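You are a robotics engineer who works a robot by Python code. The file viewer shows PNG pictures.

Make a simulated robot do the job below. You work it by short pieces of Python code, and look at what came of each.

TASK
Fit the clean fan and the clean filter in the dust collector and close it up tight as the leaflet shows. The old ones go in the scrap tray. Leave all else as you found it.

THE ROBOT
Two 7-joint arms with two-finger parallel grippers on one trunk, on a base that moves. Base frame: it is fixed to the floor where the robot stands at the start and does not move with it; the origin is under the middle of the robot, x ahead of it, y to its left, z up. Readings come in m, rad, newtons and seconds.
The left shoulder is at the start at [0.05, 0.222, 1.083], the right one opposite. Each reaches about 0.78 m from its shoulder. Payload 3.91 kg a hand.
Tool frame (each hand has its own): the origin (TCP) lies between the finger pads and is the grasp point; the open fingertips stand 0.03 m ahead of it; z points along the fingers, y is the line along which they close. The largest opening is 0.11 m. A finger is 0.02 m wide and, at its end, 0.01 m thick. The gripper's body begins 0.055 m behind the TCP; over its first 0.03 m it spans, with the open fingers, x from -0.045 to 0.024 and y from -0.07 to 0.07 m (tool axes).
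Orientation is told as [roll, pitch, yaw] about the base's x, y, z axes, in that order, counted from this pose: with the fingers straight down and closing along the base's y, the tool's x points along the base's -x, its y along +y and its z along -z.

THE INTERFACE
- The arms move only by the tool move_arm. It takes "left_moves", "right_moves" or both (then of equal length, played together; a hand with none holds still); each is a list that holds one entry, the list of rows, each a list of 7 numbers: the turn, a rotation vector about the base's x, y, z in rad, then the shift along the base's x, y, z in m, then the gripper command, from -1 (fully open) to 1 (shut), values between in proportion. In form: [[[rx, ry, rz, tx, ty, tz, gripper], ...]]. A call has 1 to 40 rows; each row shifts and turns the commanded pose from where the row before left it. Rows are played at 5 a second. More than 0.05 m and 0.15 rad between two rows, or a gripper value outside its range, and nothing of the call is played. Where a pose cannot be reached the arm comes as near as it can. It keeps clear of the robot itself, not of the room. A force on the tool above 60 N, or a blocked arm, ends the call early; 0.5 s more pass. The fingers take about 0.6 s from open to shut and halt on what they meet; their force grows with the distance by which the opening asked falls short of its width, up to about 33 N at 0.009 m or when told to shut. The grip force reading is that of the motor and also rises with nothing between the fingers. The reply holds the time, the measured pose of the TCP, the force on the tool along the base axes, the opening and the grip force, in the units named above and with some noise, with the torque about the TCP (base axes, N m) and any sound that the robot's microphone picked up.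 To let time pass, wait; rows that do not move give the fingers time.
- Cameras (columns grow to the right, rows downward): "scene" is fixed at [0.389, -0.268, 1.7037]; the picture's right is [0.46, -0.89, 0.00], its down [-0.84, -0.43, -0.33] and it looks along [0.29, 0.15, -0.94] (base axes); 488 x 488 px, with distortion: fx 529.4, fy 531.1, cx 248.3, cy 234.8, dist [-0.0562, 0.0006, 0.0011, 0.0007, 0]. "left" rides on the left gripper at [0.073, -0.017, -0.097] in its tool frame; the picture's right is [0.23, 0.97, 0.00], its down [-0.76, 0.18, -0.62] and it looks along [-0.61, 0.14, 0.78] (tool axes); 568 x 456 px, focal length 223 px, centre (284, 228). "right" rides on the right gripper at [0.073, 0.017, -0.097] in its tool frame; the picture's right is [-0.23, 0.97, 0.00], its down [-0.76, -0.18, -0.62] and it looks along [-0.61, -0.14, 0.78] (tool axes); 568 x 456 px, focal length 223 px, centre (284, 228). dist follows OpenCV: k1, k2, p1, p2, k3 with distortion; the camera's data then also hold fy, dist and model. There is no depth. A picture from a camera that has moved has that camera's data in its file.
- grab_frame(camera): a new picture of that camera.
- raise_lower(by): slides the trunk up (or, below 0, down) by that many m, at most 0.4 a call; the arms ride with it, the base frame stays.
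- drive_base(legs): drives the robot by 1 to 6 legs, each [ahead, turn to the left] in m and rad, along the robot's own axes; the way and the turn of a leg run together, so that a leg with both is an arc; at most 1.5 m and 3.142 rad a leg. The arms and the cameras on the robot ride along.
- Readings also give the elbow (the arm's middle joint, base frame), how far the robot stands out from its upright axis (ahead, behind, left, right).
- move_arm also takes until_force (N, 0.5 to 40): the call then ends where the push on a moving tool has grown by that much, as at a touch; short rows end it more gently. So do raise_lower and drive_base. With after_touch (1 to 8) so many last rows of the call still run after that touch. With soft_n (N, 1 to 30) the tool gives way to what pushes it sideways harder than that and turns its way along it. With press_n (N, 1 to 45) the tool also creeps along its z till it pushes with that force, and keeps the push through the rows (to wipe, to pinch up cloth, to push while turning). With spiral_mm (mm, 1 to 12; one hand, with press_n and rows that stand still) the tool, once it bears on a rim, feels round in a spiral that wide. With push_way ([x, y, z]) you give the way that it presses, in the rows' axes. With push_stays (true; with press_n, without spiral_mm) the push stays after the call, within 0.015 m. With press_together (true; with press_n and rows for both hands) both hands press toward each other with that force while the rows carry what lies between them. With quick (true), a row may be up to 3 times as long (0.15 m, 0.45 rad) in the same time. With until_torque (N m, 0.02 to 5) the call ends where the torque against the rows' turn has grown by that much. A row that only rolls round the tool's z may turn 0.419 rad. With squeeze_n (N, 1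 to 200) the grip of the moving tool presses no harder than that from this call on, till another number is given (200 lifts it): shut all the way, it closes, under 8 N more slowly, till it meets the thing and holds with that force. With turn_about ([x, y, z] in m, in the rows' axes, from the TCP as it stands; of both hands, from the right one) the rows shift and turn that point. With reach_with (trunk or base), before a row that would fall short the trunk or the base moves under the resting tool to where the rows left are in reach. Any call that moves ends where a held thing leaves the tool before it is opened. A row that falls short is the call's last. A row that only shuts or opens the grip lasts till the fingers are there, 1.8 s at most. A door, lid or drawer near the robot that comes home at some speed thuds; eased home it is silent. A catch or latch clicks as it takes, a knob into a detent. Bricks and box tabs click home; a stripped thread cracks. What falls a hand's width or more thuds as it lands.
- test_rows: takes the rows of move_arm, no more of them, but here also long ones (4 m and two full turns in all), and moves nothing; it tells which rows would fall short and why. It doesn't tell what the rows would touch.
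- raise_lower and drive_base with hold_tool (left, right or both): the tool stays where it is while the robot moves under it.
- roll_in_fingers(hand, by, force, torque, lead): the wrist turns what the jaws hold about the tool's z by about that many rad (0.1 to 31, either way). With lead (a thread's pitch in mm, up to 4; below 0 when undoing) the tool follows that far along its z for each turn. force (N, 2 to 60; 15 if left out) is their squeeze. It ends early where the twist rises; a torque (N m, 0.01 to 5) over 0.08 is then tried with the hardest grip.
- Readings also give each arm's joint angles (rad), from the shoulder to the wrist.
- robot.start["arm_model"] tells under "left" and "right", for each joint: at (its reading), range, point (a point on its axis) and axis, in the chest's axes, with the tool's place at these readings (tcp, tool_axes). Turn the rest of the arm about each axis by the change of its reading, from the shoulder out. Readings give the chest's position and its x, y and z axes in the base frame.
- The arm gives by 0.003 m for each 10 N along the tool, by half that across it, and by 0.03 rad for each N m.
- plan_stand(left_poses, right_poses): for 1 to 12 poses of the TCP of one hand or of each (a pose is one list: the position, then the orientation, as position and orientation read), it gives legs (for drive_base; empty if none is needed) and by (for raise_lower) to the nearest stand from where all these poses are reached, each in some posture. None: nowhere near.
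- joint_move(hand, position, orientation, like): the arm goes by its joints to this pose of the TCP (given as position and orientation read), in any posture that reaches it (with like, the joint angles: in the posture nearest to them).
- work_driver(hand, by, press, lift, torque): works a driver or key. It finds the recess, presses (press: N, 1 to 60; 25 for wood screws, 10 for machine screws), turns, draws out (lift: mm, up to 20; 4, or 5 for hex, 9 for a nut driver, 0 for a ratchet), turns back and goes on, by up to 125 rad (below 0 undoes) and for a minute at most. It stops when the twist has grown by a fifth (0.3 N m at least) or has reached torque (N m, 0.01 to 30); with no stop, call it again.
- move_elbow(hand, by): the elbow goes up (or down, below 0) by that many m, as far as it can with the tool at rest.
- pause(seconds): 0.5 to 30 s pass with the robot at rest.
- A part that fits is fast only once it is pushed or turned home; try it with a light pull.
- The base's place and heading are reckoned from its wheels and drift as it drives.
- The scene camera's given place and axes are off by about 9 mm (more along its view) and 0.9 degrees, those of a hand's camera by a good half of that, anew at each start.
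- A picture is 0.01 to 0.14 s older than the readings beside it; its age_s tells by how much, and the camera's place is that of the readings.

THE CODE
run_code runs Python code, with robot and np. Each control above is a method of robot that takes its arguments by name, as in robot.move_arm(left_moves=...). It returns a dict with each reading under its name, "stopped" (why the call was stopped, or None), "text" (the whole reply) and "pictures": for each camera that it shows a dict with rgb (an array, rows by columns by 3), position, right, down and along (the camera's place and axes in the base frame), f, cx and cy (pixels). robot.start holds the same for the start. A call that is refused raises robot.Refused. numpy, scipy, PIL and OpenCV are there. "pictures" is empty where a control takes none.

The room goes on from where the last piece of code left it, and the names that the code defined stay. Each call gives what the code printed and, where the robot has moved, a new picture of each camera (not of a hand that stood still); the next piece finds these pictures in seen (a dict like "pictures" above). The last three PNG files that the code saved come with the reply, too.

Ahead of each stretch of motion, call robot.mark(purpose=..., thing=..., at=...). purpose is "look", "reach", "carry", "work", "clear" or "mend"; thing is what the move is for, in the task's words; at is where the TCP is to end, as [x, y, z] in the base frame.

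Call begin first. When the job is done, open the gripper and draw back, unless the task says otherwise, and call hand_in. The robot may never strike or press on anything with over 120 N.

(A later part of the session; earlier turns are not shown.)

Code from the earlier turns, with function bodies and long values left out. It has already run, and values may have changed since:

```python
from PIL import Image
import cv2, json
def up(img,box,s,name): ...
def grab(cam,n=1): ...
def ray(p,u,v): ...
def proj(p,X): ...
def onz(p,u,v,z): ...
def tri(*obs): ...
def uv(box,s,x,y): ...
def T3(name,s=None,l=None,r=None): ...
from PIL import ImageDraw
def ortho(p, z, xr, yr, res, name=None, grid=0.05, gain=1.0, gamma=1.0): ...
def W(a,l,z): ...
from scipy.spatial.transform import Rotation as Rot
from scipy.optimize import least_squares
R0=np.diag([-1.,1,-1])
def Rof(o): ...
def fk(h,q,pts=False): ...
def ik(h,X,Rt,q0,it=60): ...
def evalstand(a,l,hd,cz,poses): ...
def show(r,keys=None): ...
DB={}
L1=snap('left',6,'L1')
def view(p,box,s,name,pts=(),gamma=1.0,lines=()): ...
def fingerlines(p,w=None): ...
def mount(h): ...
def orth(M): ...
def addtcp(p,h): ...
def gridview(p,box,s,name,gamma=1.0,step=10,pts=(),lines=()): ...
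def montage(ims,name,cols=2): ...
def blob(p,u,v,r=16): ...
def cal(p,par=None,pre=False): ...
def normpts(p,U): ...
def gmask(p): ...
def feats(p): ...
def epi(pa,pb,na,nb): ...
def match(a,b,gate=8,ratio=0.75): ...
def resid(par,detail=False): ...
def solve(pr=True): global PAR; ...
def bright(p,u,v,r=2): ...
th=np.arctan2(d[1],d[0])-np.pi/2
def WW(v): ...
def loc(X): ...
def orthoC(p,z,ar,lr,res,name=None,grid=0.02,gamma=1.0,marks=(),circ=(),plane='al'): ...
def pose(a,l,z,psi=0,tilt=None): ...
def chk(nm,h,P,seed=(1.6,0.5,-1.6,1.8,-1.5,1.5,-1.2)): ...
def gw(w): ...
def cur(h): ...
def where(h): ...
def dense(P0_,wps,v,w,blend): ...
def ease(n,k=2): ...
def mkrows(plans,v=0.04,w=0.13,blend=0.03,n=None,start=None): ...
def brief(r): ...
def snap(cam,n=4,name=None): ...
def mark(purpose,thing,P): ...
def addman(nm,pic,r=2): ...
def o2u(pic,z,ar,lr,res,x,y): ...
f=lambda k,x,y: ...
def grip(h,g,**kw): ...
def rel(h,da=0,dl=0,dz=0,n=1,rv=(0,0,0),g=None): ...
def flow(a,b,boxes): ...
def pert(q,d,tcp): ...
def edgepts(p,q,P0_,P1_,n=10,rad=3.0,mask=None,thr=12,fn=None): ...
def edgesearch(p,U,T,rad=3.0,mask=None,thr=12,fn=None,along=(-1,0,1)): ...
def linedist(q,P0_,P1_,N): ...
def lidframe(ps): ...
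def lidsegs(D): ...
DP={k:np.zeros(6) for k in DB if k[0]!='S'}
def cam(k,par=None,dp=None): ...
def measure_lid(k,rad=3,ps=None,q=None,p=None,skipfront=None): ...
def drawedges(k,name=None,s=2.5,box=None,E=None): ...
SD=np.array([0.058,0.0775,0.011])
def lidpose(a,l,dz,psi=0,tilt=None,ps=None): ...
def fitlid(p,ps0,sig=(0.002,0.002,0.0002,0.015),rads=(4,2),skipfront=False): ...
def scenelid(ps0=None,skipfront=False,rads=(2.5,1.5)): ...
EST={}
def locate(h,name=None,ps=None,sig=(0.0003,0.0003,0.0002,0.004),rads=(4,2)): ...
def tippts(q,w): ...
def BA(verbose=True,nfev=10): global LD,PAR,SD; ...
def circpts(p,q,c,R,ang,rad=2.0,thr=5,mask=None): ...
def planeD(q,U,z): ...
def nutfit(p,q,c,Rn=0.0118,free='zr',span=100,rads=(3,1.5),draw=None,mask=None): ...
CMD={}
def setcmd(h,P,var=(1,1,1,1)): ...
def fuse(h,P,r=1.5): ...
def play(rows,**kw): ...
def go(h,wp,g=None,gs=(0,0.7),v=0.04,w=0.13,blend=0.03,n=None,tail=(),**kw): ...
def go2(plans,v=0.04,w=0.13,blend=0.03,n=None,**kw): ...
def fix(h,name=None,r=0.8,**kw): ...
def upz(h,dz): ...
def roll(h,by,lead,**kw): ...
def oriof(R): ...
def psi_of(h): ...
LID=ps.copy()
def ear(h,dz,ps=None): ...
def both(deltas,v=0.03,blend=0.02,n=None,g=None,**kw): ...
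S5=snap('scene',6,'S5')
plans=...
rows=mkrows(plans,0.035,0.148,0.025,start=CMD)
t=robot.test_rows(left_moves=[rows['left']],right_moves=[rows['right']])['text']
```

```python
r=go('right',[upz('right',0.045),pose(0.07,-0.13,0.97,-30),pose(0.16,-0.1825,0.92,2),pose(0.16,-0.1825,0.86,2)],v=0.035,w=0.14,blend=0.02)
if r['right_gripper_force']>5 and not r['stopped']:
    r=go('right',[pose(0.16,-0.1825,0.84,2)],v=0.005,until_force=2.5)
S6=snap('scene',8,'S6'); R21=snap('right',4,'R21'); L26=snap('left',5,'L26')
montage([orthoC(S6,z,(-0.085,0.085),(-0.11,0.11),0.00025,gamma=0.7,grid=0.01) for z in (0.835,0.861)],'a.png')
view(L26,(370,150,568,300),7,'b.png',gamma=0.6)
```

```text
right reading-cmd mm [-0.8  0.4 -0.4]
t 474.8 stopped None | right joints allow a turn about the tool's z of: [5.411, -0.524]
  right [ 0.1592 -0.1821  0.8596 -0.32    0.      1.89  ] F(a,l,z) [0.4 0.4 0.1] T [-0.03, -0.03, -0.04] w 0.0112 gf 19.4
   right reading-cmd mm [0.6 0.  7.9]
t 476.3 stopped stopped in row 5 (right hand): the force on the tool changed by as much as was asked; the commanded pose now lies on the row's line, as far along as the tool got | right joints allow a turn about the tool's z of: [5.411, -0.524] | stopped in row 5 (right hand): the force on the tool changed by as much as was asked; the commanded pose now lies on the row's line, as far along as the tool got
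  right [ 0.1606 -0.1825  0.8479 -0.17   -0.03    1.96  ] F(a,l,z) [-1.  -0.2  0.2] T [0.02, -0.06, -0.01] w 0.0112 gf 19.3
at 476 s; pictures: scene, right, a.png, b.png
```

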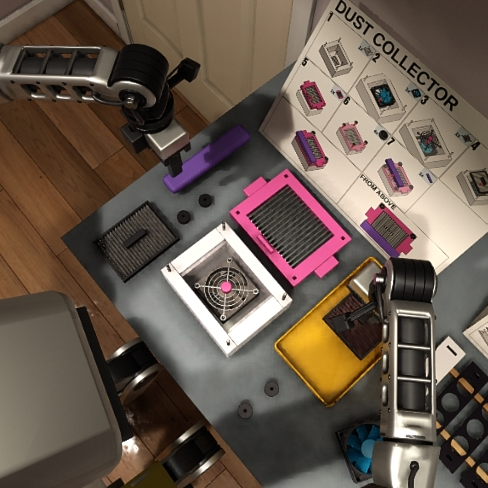

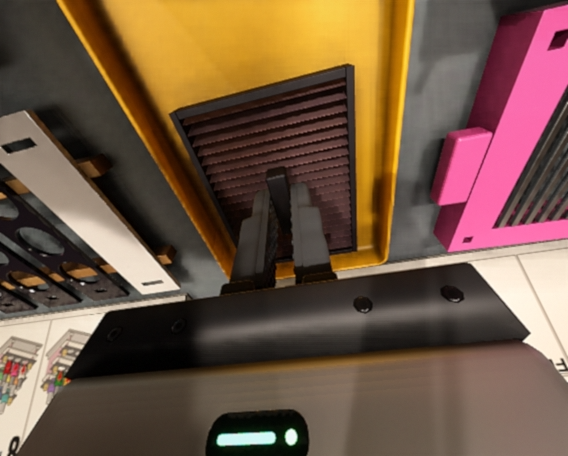

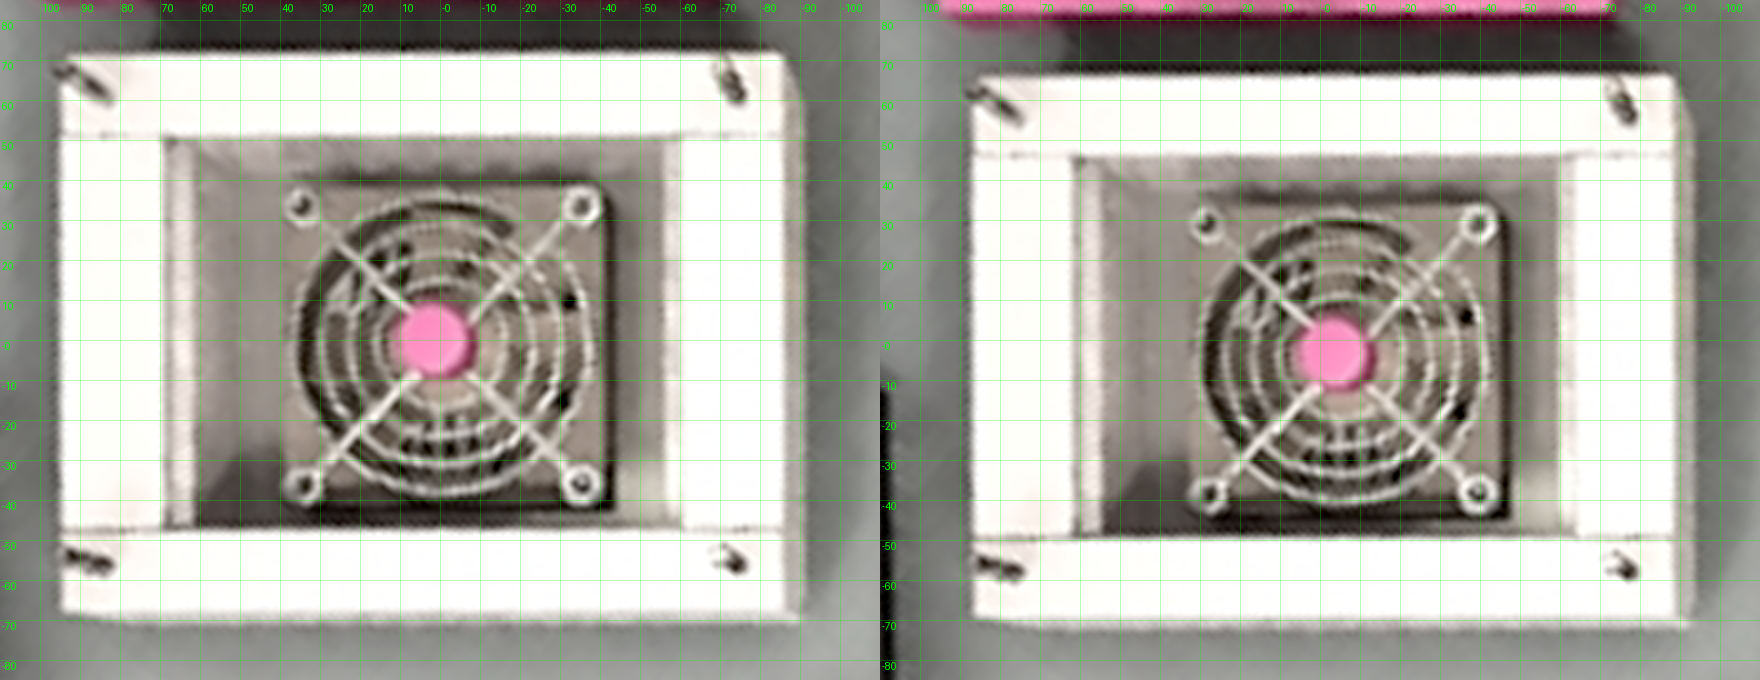

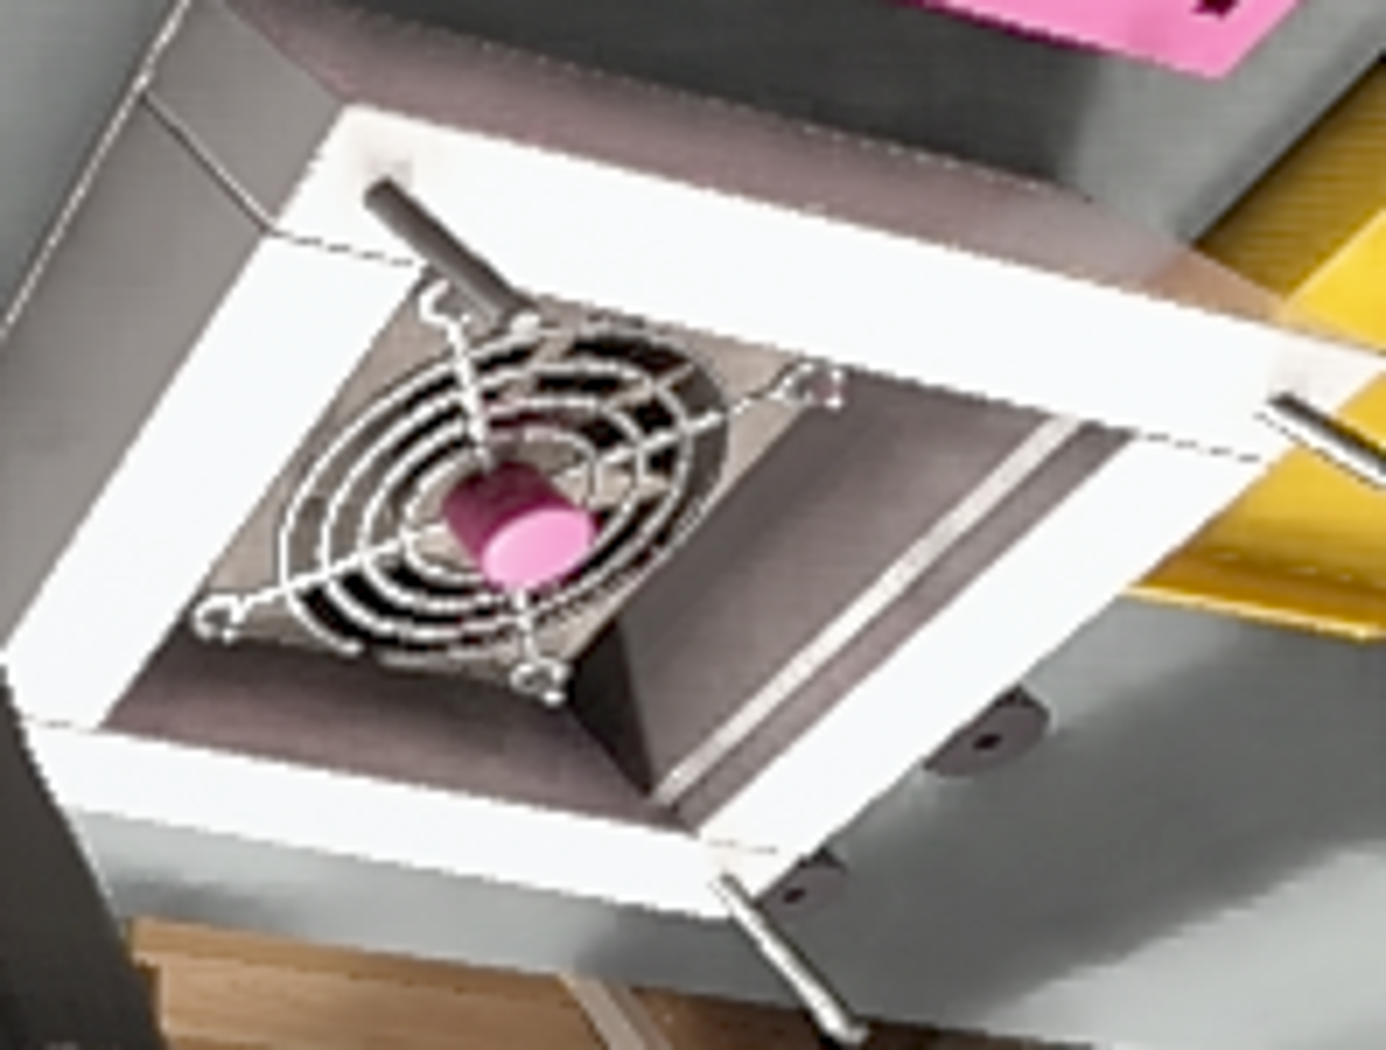

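```python
mark('clear','old filter',pose(0.16,-0.1825,0.93))
r=grip('right',gw(0.03))
mark('reach','fan guard',pose(-0.0012,-0.0005,0.869,180))
plans={'right':{'wp':[upz('right',0.06),pose(0.06,-0.21,0.96,0)],'g':gw(0.088),'gs':(0.35,1)},
       'left':{'wp':[pose(-0.0012,-0.0005,0.965,180),pose(-0.0012,-0.0005,0.905,180)],'g':gw(0.032)}}
rows=mkrows(plans,0.035,0.148,0.025,start=CMD); t=robot.test_rows(left_moves=[rows['left']],right_moves=[rows['right']])['text']; print(t)
if 'every row' in t:
    r=play(rows)
    L27=snap('left',6,'L27'); R22=snap('right',5,'R22')
    montage([orthoC(L27,z,(-0.085,0.085),(-0.11,0.11),0.00025,gamma=0.8,grid=0.01) for z in (0.834,0.861)],'a.png')
def toolortho(p,x,yr,zr,res,gamma=0.5):
    q=cal(p); Y,Z=np.meshgrid(np.arange(yr[0],yr[1],res),np.arange(zr[0],zr[1],res)); Wd=p['tcp']+np.stack([np.full_like(Y,x),Y,Z],-1)@p['Rt'].T
    u=proj(q,Wd).astype(np.float32); o=cv2.remap(p['rgb'],u[...,0],u[...,1],cv2.INTER_CUBIC); im=Image.fromarray((255*(o/255.)**gamma).astype(np.uint8)); d=ImageDraw.Draw(im,'RGBA')
    for y in np.arange(np.ceil(yr[0]/0.005)*0.005,yr[1],0.005): c=(y-yr[0])/res; d.line([(c,0),(c,im.height)],fill=(0,255,0,60)); d.text((c+2,2),'%.0f'%(y*1000),fill=(0,255,0))
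    for z in np.arange(np.ceil(zr[0]/0.01)*0.01,zr[1],0.01): c=(z-zr[0])/res; d.line([(0,c),(im.width,c)],fill=(0,255,0,60)); d.text((2,c),'%.0f'%(z*1000),fill=(0,255,0))
    return im
montage([toolortho(L1,0.0096,(-0.09,-0.045),(-0.05,0.04),0.0001),toolortho(L1,0.0096,(0.045,0.09),(-0.05,0.04),0.0001)],'b.png')
```

```text
t 476.9 stopped None | left_mean force: [-0.48, 0.59, 0.13] | right_mean force: [-0.32, 0.17, 0.34] | right joints allow a turn about the tool's z of: [5.411, -0.524]
  right [ 0.1606 -0.1825  0.8479 -0.13   -0.04    1.95  ] F(a,l,z) [-0.1  0.4 -0.6] T [0.0, 0.0, -0.02] w 0.0303 gf 0.1
every row is in reach
   right reading-cmd mm [ 0.1 -0.6  2. ]
   left reading-cmd mm [-0.1  0.   1. ]
t 479.6 stopped None | left joints allow a turn about the tool's z of: [4.363, -1.571] | right joints allow a turn about the tool's z of: [5.061, -0.873]
  right [ 0.0601 -0.2106  0.962   0.21   -0.04   -0.08  ] F(a,l,z) [-0.6  0.4 -0.1] T [0.02, 0.01, 0.01] w 0.0881 gf 0.1
  left [  -0.0013   -0.0005    0.906     0.14      0.59   -179.79  ] F(a,l,z) [-0.4  0.4 -0.4] T [-0.02, -0.03, -0.02] w 0.0318 gf 0.1
at 480 s; pictures: scene, right, left, a.png, b.png
```

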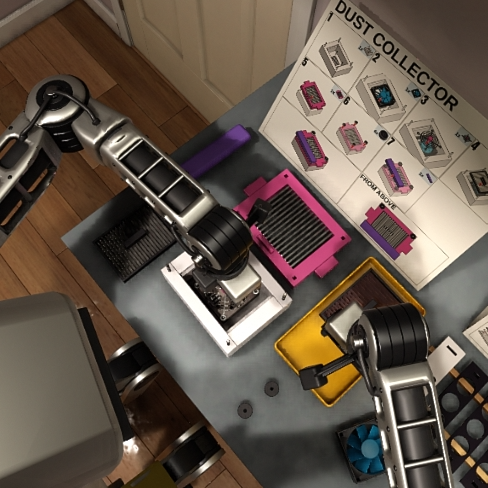

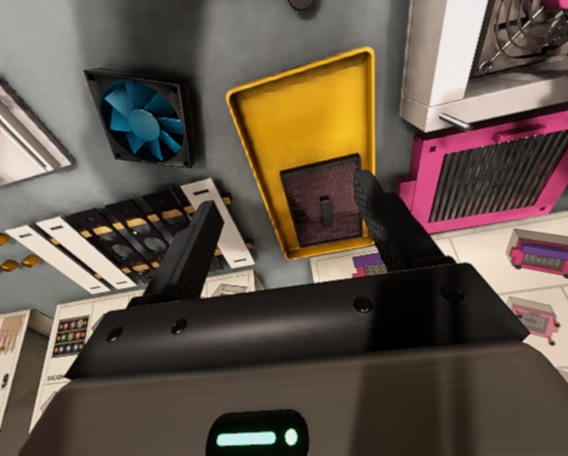

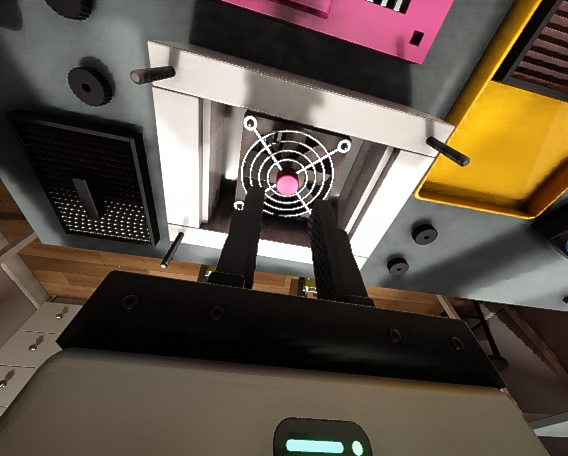

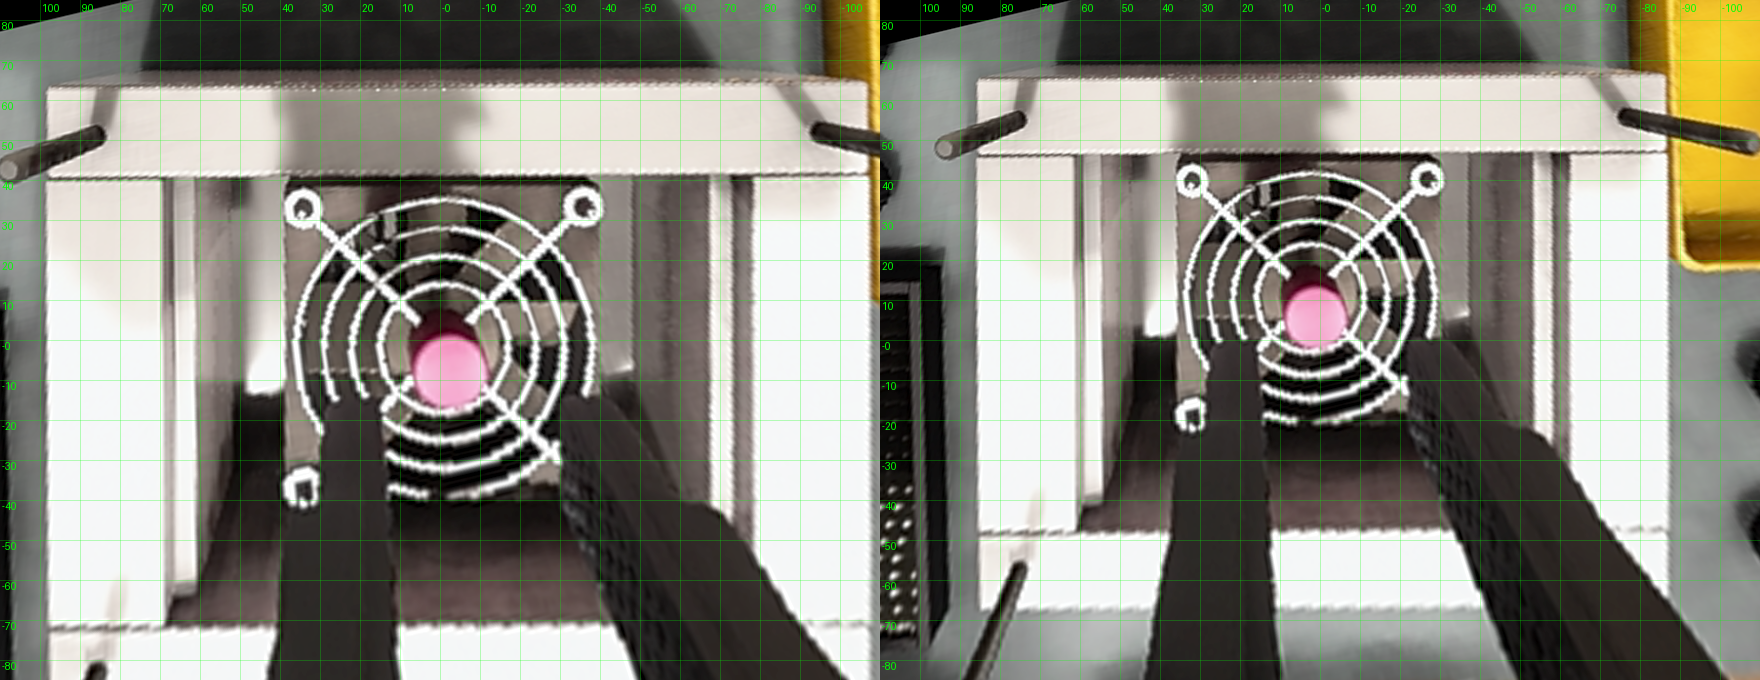

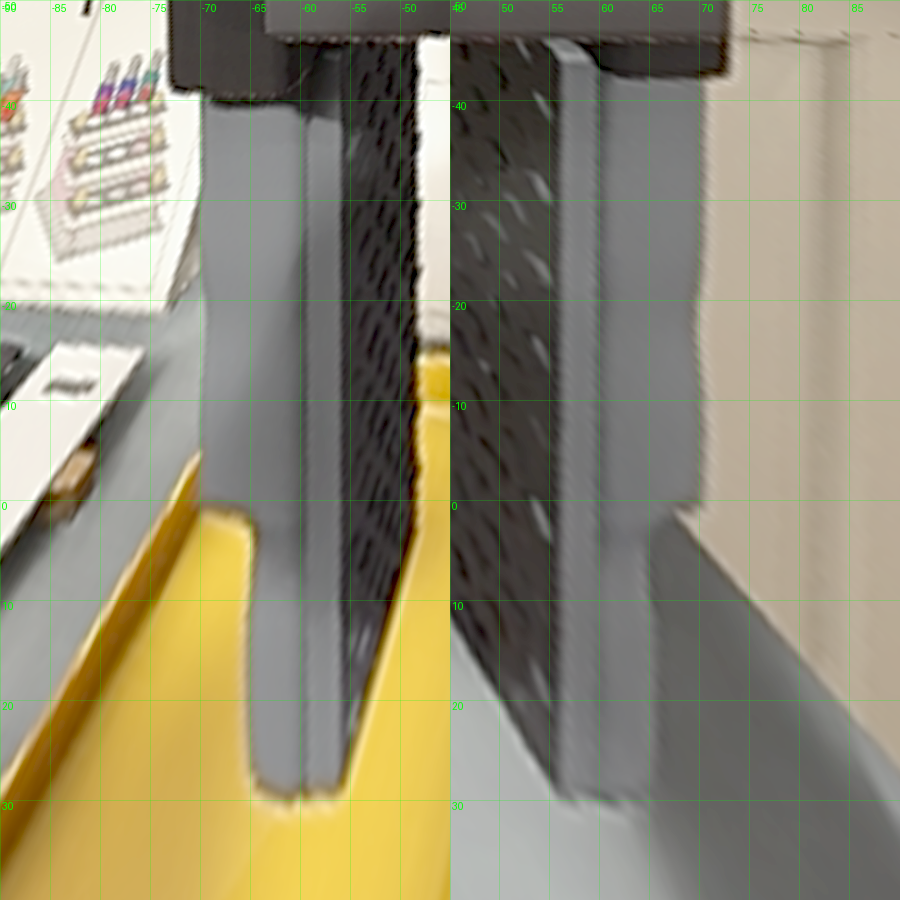

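```python
rob=lambda e,s:np.sign(e)*np.sqrt(2*np.log1p(0.5*(e/s)**2))
gray=lambda im:im.mean(2)
def segedges(p,q,F,segs,rad,fn=gray,thr=8,minside=3.5,depth=0.01,mask=None,step=0.004):
    m=gmask(p) if mask is None else mask; out={}
    for i,(a,b,nr) in enumerate(segs):
        Pa,Pb=F(a),F(b); nw=F(nr)-F((0,0,0)); mid=(Pa+Pb)/2
        if (mid-q['position'])@q['along']<0.02: continue
        ua,ub,uc,um,un=proj(q,np.array([Pa,Pb,mid-[0,0,depth],mid,mid+0.001*nw])); tt=(ub-ua)/np.linalg.norm(ub-ua); cr=lambda v:tt[0]*v[1]-tt[1]*v[0]
        if (q['position']-mid)@nw>0 and abs(cr(uc-um))<minside: continue
        U=edgepts(p,q,Pa,Pb,n=int(max(3,np.linalg.norm(Pb-Pa)/step)),rad=rad,mask=m,fn=fn,thr=thr)
        if len(U)>=3:
            N=normpts(p,U); sg=np.sign(linedist(q,Pa,Pb,normpts(p,un))[0]); out[i]=(U,N,sg)
    return out
def hsegs(D):
    Ha,Hl,Ca,Cl=D[:4]; S_=[]
    for s in (-1,1):
        S_+=[((s*Ha,-0.068,0),(s*Ha,0.068,0),(s,0,0)),((s*Ca,-0.057,0),(s*Ca,0.057,0),(-s,0,0)),((-0.043,s*Cl,0),(0.043,s*Cl,0),(0,-s,0)),((-0.043,s*Hl,0),(0.043,s*Hl,0),(0,s,0))]
    return S_
HD=np.array([0.0672,0.0872,0.0478,0.0628]); HP=np.array([-0.0012,-0.0005,0.861,0.0])
def drawsegs(p,q,F,segs,E,s=1.6,box=None,gamma=0.8,pts=()):
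    box=box or (0,0,p['rgb'].shape[1],330); im=view(q,box,s,None,lines=[[F(a),F(b)] for a,b,n in segs],gamma=gamma,pts=pts); d=ImageDraw.Draw(im)
    for e in E.values():
        for u in e[0]: x,y=(u[0]-box[0]+0.5)*s-0.5,(u[1]-box[1]+0.5)*s-0.5; d.ellipse([x-1.2,y-1.2,x+1.2,y+1.2],fill=(255,0,0))
    return im
def multifit(ks,segfn,D0,ps0,Dsig,psig,rads=(3,1.5),pts=None,ptfn=None,fn=gray,thr=8,fixdp=False,bias=0.25,**kw):
    nd=len(D0); n=len(ks); x=np.r_[D0,ps0,np.concatenate([DP.get(k,np.zeros(6)) if fixdp else np.zeros(6) for k in ks]),np.zeros(n)]; dp0=x[nd+4:nd+4+6*n].copy()
    base={k:cal(DB[k]) for k in ks}
    Q=lambda x,i:base[ks[i]] if ks[i][0]=='S' else pert(base[ks[i]],x[nd+4+6*i:nd+10+6*i],DB[ks[i]]['tcp'])
    for rad in rads:
        F=lidframe(x[nd:nd+4]); EE=[segedges(DB[k],Q(x,i),F,segfn(x[:nd]),rad,fn,thr,**kw) for i,k in enumerate(ks)]
        def res(x,raw=False):
            F=lidframe(x[nd:nd+4]); G=F(np.array([s[:2] for s in segfn(x[:nd])])); out=[]; info=[]
            for i,k in enumerate(ks):
                q=Q(x,i); b=x[nd+4+6*n+i]*1000; es=[sg*linedist(q,*G[j],N)-b for j,(U,N,sg) in EE[i].items()]
                out+=[rob(e,0.3)*min(1,np.sqrt(4/len(e))) for e in es]; pe=[]
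                for key,u in (pts or {}).get(k,{}).items(): e=proj(q,F(ptfn(x[:nd],key)))-u; out.append(rob(e,0.35)); pe.append(e.round(1).tolist())
                info.append((k,len(es),round(float(np.median(np.abs(np.concatenate(es)))),2) if es else None,'bias',round(b,2),pe,(x[nd+4+6*i:nd+10+6*i]*1000).round(1)))
            if raw: return info
            w=np.tile([0.0009]*3+[0.002]*3,n)*(0.2 if fixdp else 1)
            return np.concatenate(out+[(x[:nd]-D0)/Dsig,(x[nd:nd+4]-ps0)/psig,(x[nd+4:nd+4+6*n]-dp0)/w,x[nd+4+6*n:]*1000/bias])
        s=least_squares(res,x,x_scale=0.001,max_nfev=20); x=s.x
    sd=np.sqrt(np.diag(np.linalg.pinv(s.jac.T@s.jac)))
    print('dims',(x[:nd]*1000).round(1),'+-',(sd[:nd]*1000).round(1),'pose',(x[nd:nd+4]*1000).round(1),'+-',(sd[nd:nd+4]*1000).round(1))
    for t in res(x,True): print('  ',*t)
    return x[:nd],x[nd:nd+4],{k:x[nd+4+6*i:nd+10+6*i] for i,k in enumerate(ks)},{k:(Q(x,i),EE[i]) for i,k in enumerate(ks)}
ks=['S6','L26','L27','R22']
D_,P_,dp,QE=multifit(ks,hsegs,HD,HP,np.full(4,0.001),np.array([0.002,0.002,0.002,0.02]))
montage([drawsegs(DB[k],QE[k][0],lidframe(P_),hsegs(D_),QE[k][1],box=(100,170,360,380) if k[0]=='S' else None,s=2.5 if k[0]=='S' else 1.6,pts=[lidframe(P_)((sa*SD[0],sl*SD[1],LID[2]+0.0122-P_[2])) for sa in(-1,1) for sl in(-1,1)]) for k in ks],'a.png')
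```

```text
dims [67.8 88.  48.1 63. ] +- [0.2 0.2 0.2 0.2] pose [ -1.2  -0.4 858.9   3.5] +- [0.3 0.3 0.7 1.7]
   S6 4 0.04 bias 0.0 [] [-0.  0. -0. -0. -0.  0.]
   L26 7 0.08 bias 0.13 [] [-0.8 -0.5 -0.   0.3 -0.3 -0.9]
   L27 7 0.1 bias -0.01 [] [ 0.7  0.2  0.5  0.7 -0.4 -0.7]
   R22 4 0.07 bias 0.2 [] [ 0.3 -0.3 -0.1 -0.5 -0.3  0.3]
at 480 s; pictures: a.png
```

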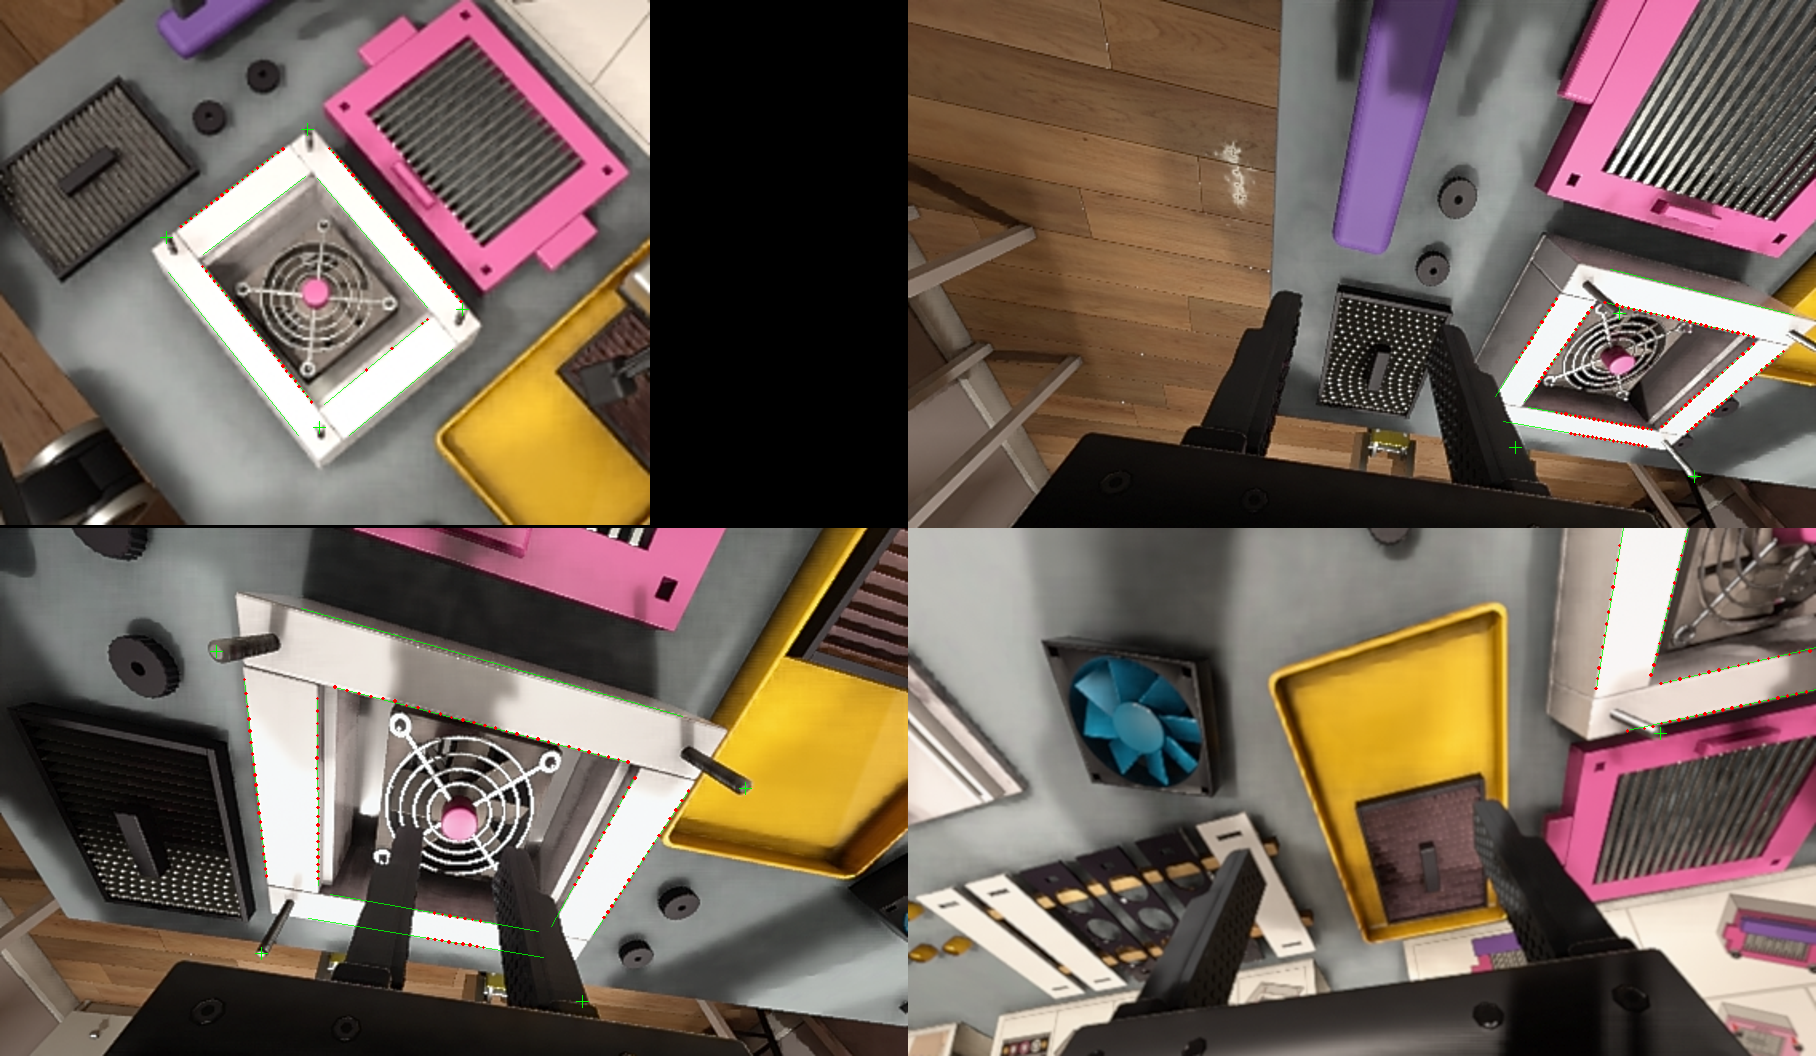

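```python
HD=D_.copy(); HP=P_.copy(); DP.update({k:v for k,v in dp.items() if k[0]!='S'})
def orthoQ(p,q,z,ar,lr,res,grid=0.01,gamma=0.8,ps=None,plane='al',circ=()):
    F=lidframe(np.r_[(HP if ps is None else ps)[:2],0,(HP if ps is None else ps)[3]]); xs=np.arange(ar[1],ar[0],-res); ys=np.arange(lr[1],lr[0],-res); X,Y=np.meshgrid(xs,ys,indexing='ij'); Z=np.full_like(X,z)
    Wd=F(np.stack({'al':(X,Y,Z),'zl':(Z,Y,X),'za':(Y,Z,X)}[plane],-1)); u=proj(q,Wd).astype(np.float32); u[((Wd-q['position'])@q['along'])<=0.005]=-10
    o=cv2.remap(p['rgb'],u[...,0],u[...,1],cv2.INTER_CUBIC); im=Image.fromarray((255*(o/255.)**gamma).astype(np.uint8)); d=ImageDraw.Draw(im,'RGBA')
    for x in np.arange(np.ceil(ar[0]/grid)*grid,ar[1],grid): r=(ar[1]-x)/res; d.line([(0,r),(im.width,r)],fill=(0,255,0,60)); d.text((2,r),'%.0f'%(x*1000),fill=(0,255,0,255))
    for y in np.arange(np.ceil(lr[0]/grid)*grid,lr[1],grid): c=(lr[1]-y)/res; d.line([(c,0),(c,im.height)],fill=(0,255,0,60)); d.text((c+2,2),'%.0f'%(y*1000),fill=(0,255,0,255))
    for a,l,rad in circ: r=(ar[1]-a)/res;c=(lr[1]-l)/res; k=rad/res; d.ellipse([c-k,r-k,c+k,r+k],outline=(255,0,0,220))
    return im
cs=[(sa*0.035,sl*0.035,0.0045) for sa in(-1,1) for sl in(-1,1)]
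montage([orthoQ(DB[k],cam(k),z,(-0.05,0.05),(-0.065,0.065),0.0002,circ=cs+[(0,0,0.0085)]) for z in (0.833,0.848) for k in ('S6','L26','L27')],'a.png',3)
```

```text
at 480 s; pictures: a.png
```

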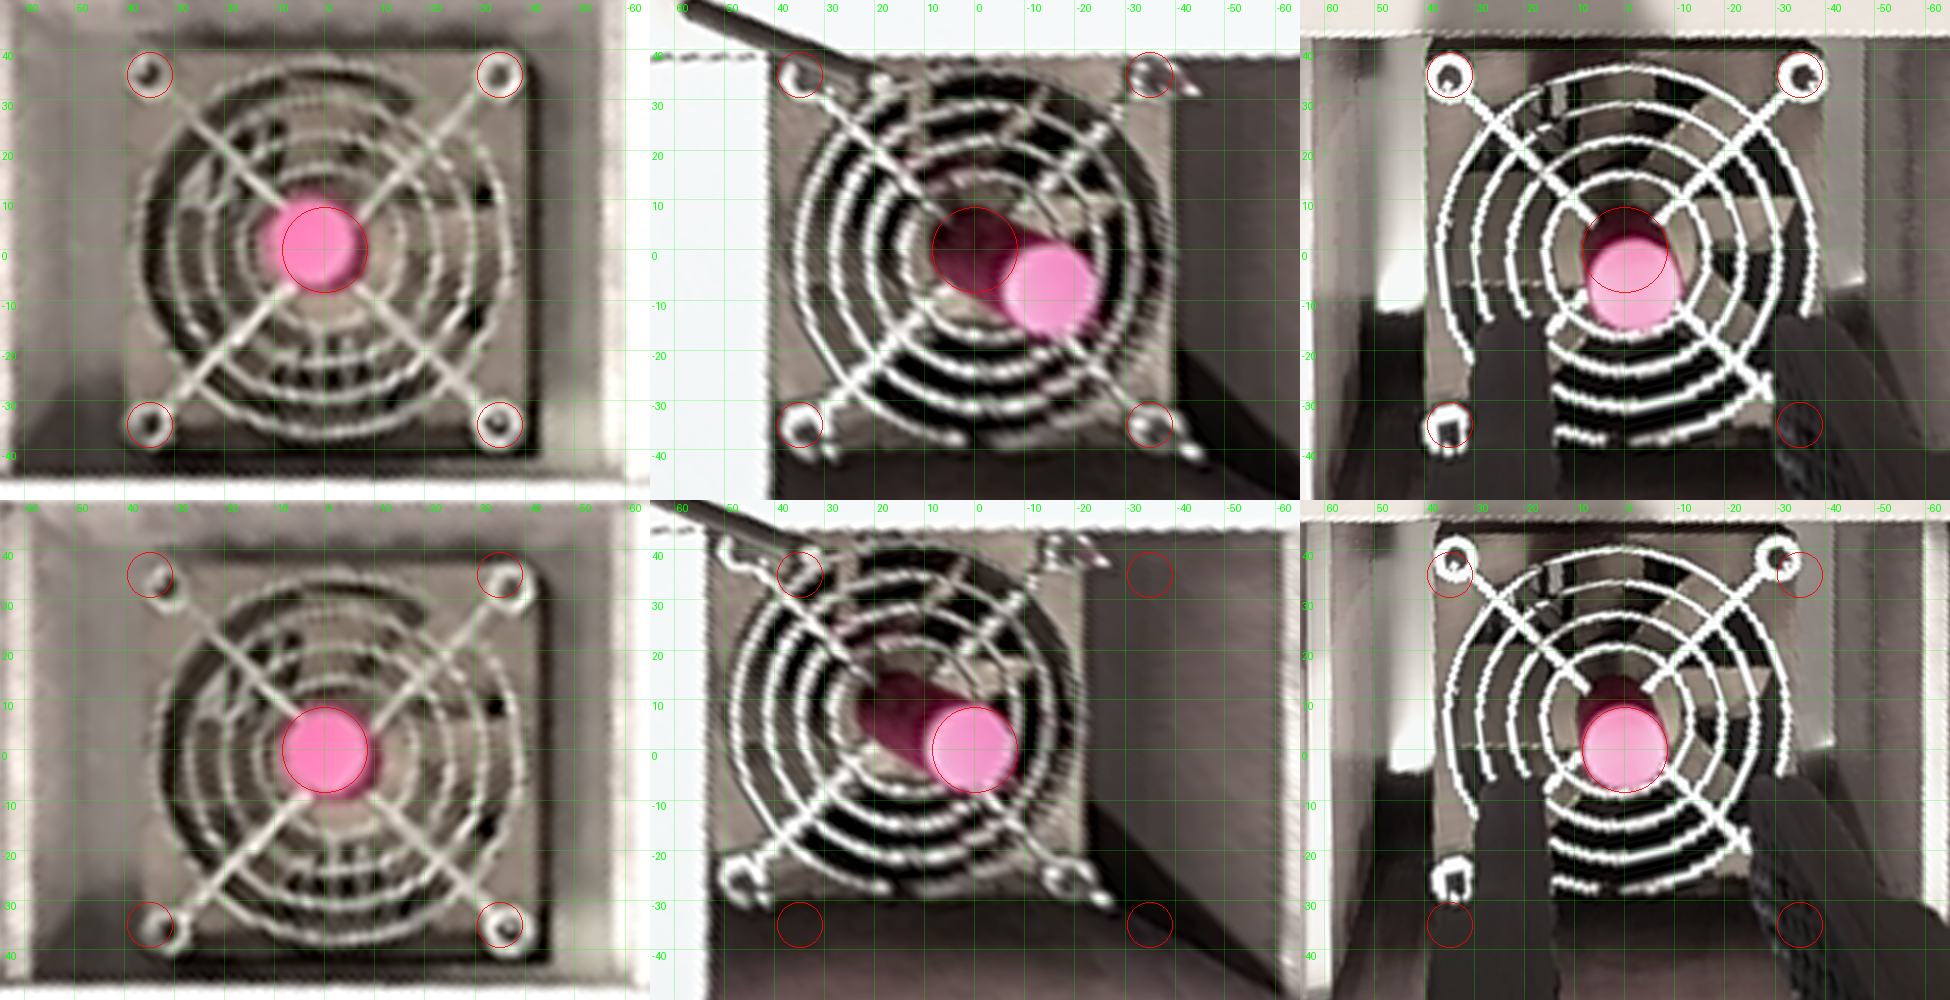

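```python
def hpose(a,l,z,psi=0): return lidpose(a,l,z-HP[2],psi,ps=HP)
def inH(P,ps=None):
    ps=HP if ps is None else ps; Rl=Rot.from_euler('z',th+ps[3]).as_matrix()
    return ((Rl.T@(P[0]-WW(np.r_[ps[:2],0])))*1000).round(1),Rot.from_matrix(Rl.T@P[1]@R0.T).as_euler('xyz',degrees=True).round(2)
def hfix(h,name,rads=(3.5,1.5),fuse_=True,mask=None,draw=None,segs=None):
    p=snap(h,5,name); q0=cal(p); x=np.zeros(11); SG=hsegs(HD) if segs is None else segs; sg=np.array([s[:2] for s in SG]); Q=lambda x:pert(q0,x[:6],p['tcp'])
    m=gmask(p) if mask is None else mask(p)
    for rad in rads:
        E=segedges(p,Q(x),lidframe(HP+x[6:10]),SG,rad,mask=m)
        def res(x,raw=False):
            q=Q(x); G=lidframe(HP+x[6:10])(sg); es=[s*linedist(q,*G[j],N)-x[10]*1000 for j,(U,N,s) in E.items()]
            if raw: return es
            return np.concatenate([rob(e,0.3)*min(1,np.sqrt(4/len(e))) for e in es]+[x[:3]/0.0009,x[3:6]/0.002,x[6:10]/np.array([0.0003,0.0003,0.0002,0.003]),[(x[10]*1000-(0.15 if h=='right' else 0.05))/0.15]])
        s=least_squares(res,x,x_scale=0.001); x=s.x
    X=p['tcp']+x[:3]; R=Rot.from_rotvec(x[3:6]).as_matrix()@p['Rt']; Rz=Rot.from_euler('z',-x[9]).as_matrix(); X=WW(HP[:3])+Rz@(X-WW((HP+x[6:10])[:3])); R=Rz@R
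    EST[h]=(X,R); DP[name]=np.r_[X-p['tcp'],Rot.from_matrix(R@p['Rt'].T).as_rotvec()]; p['q']=cam(name); p['E']=E; es=res(x,True)
    print(h,'in housing',*inH(EST[h]),'segs',list(E),'med',round(float(np.median(np.abs(np.concatenate(es)))),2) if es else None,(x*1000).round(1),'cmd',*inH(CMD[h]))
    if fuse_: fuse(h,EST[h],0.8)
    if draw is not None: draw.append(drawsegs(p,p['q'],lidframe(HP),SG,E))
    return p
def scenehousing(name='Sx'):
    snap('scene',4,name); D_,P_,_,QE=multifit([name],hsegs,HD,HP,np.full(4,0.00005),np.array([0.004,0.004,0.0001,0.03]),rads=(2.5,1.5),bias=0.1); return P_
p=hfix('left','L28')
r=go('left',[hpose(0,0,0.8668,180)],g=gw(0.026),v=0.012,until_force=4)
p=hfix('left','L29')
if not r['stopped']:
    r=grip('left',1.0,squeeze_n=22); D=[]
    p=hfix('left','L30',draw=D); GUARD_CMD=CMD['left']; GUARD_EST=EST['left']
    montage(D+[orthoQ(p,p['q'],0.8335,(-0.05,0.05),(-0.065,0.065),0.0002,circ=cs+[(0,0,0.0085)])],'a.png')
```

```text
left in housing [  0.4   0.4 906.5] [  0.1    0.59 179.95] segs [0, 1, 2, 3, 5, 6, 7] med 0.1 [ 0.6  0.1  0.5  0.8 -0.3 -0.3 -0.1 -0.  -0.   0.7  0. ] cmd [ -0.   -0.1 905.3] [  0.03   0.12 179.84]
   left reading-cmd mm [-0.3 -0.2 -0.2]
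t 481.8 stopped None | left joints allow a turn about the tool's z of: [4.363, -1.571]
  left [  -0.0015   -0.0006    0.8666   -0.1       0.26   -179.78  ] F(a,l,z) [0.6 0.5 0.6] T [0.02, 0.01, 0.01] w 0.0254 gf 0.0
left in housing [  0.   -1.2 865.8] [  -0.11    0.27 -179.97] segs [1, 2, 3, 5, 6, 7] med 0.11 [-0.1 -1.  -0.8  0.1 -0.3  0.1 -0.   0.1  0.  -0.1 -0.1] cmd [ -0.   -0.  866.8] [  -0.01    0.04 -180.  ]
t 482.8 stopped None | left_mean force: [-0.02, 0.26, -0.17] | right_mean force: [-0.08, -0.14, -0.24] | left joints allow a turn about the tool's z of: [4.363, -1.571]
  left [  -0.0015   -0.0002    0.8664   -0.18      0.25   -179.74  ] F(a,l,z) [-0.9  0.3 -0.6] T [-0.02, -0.02, 0.03] w 0.0166 gf 19.3
left in housing [  0.   -0.7 865.6] [  -0.16    0.29 -179.95] segs [1, 2, 3, 5, 6, 7] med 0.13 [-0.  -0.9 -0.8 -0.5 -0.5 -0.  -0.   0.1  0.   0.1 -0.1] cmd [ -0.   -0.3 866.5] [  -0.04    0.1  -179.99]
at 483 s; pictures: scene, left, a.png
```

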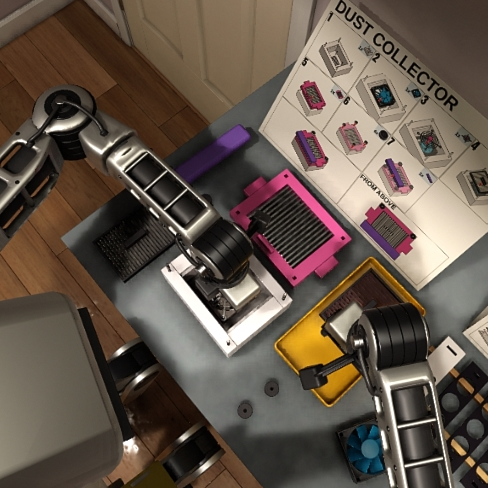

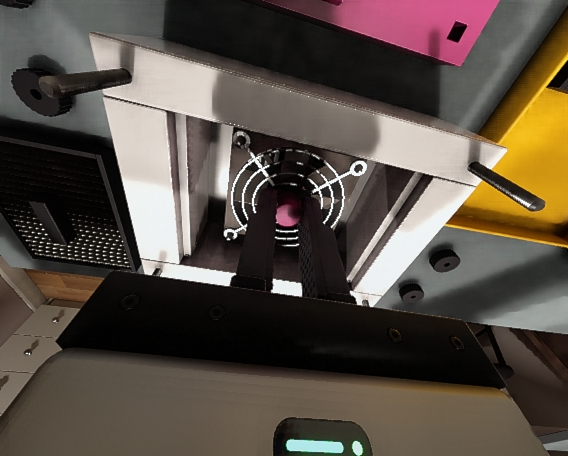

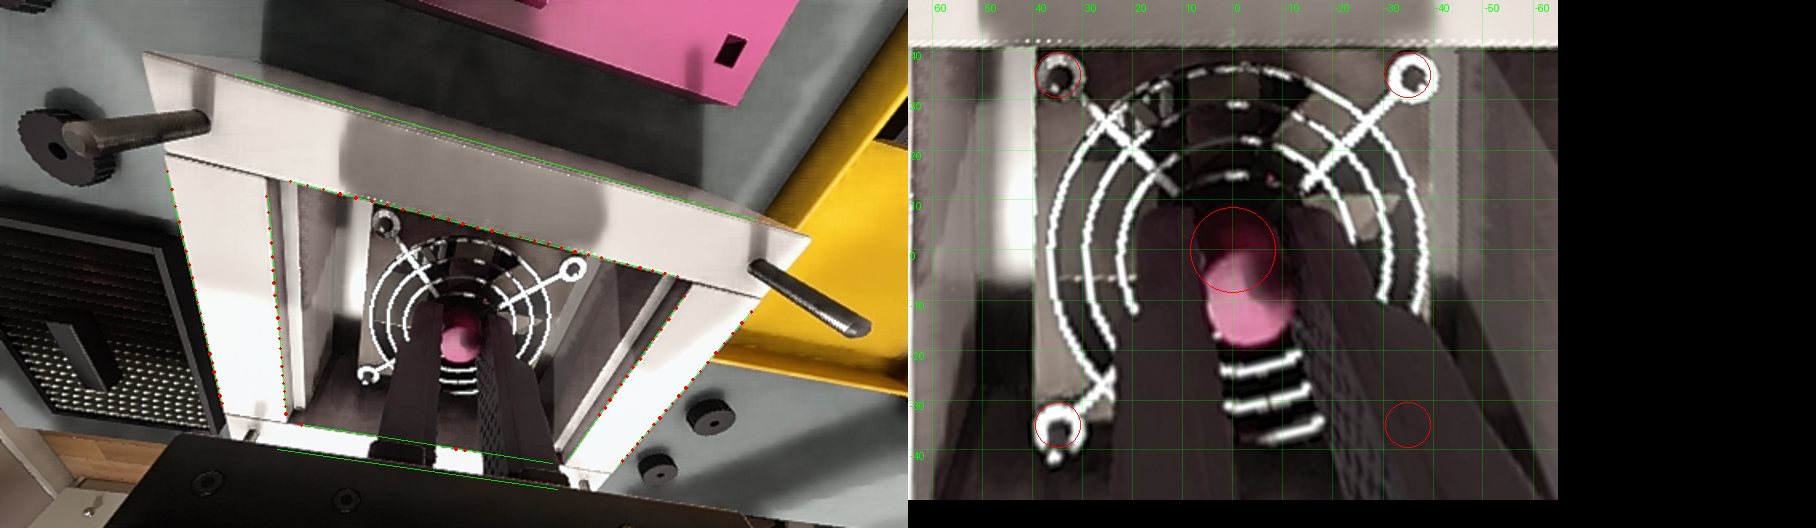

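```python
mark('carry','fan guard',pose(0.03,0.19,0.955,180))
r=go('left',[upz('left',0.016)],v=0.006,until_force=6)
if not r['stopped']:
    r=go('left',[upz('left',0.078),pose(0.03,0.19,0.96,180)],v=0.035,blend=0.02)
S7=snap('scene',8,'S7'); L31=snap('left',6,'L31'); R23=snap('right',6,'R23')
montage([orthoQ(DB[k],cam(k),z,(-0.05,0.05),(-0.065,0.065),0.0002,circ=[(a,l,0.002) for a,l,_ in cs]) for z in (0.832,0.841) for k in ('S7','L31','R23')],'a.png',3)
```

```text
left reading-cmd mm [-1.   0.8 -0.5]
t 484.2 stopped None | left joints allow a turn about the tool's z of: [4.363, -1.571]
  left [  -0.0022   -0.0001    0.8818   -0.1       0.3    -179.77  ] F(a,l,z) [ 0.6 -0.9 -0.2] T [0.02, 0.0, 0.02] w 0.0166 gf 19.3
   left reading-cmd mm [-0.1  1.9  1.6]
t 486.6 stopped None | left joints allow a turn about the tool's z of: [3.84, -1.92]
  left [  0.0299   0.1919   0.9616   0.11    -0.16   179.79  ] F(a,l,z) [ 0.7  0.3 -1.1] T [0.02, 0.04, -0.03] w 0.0166 gf 19.9
at 487 s; pictures: scene, left, a.png
```

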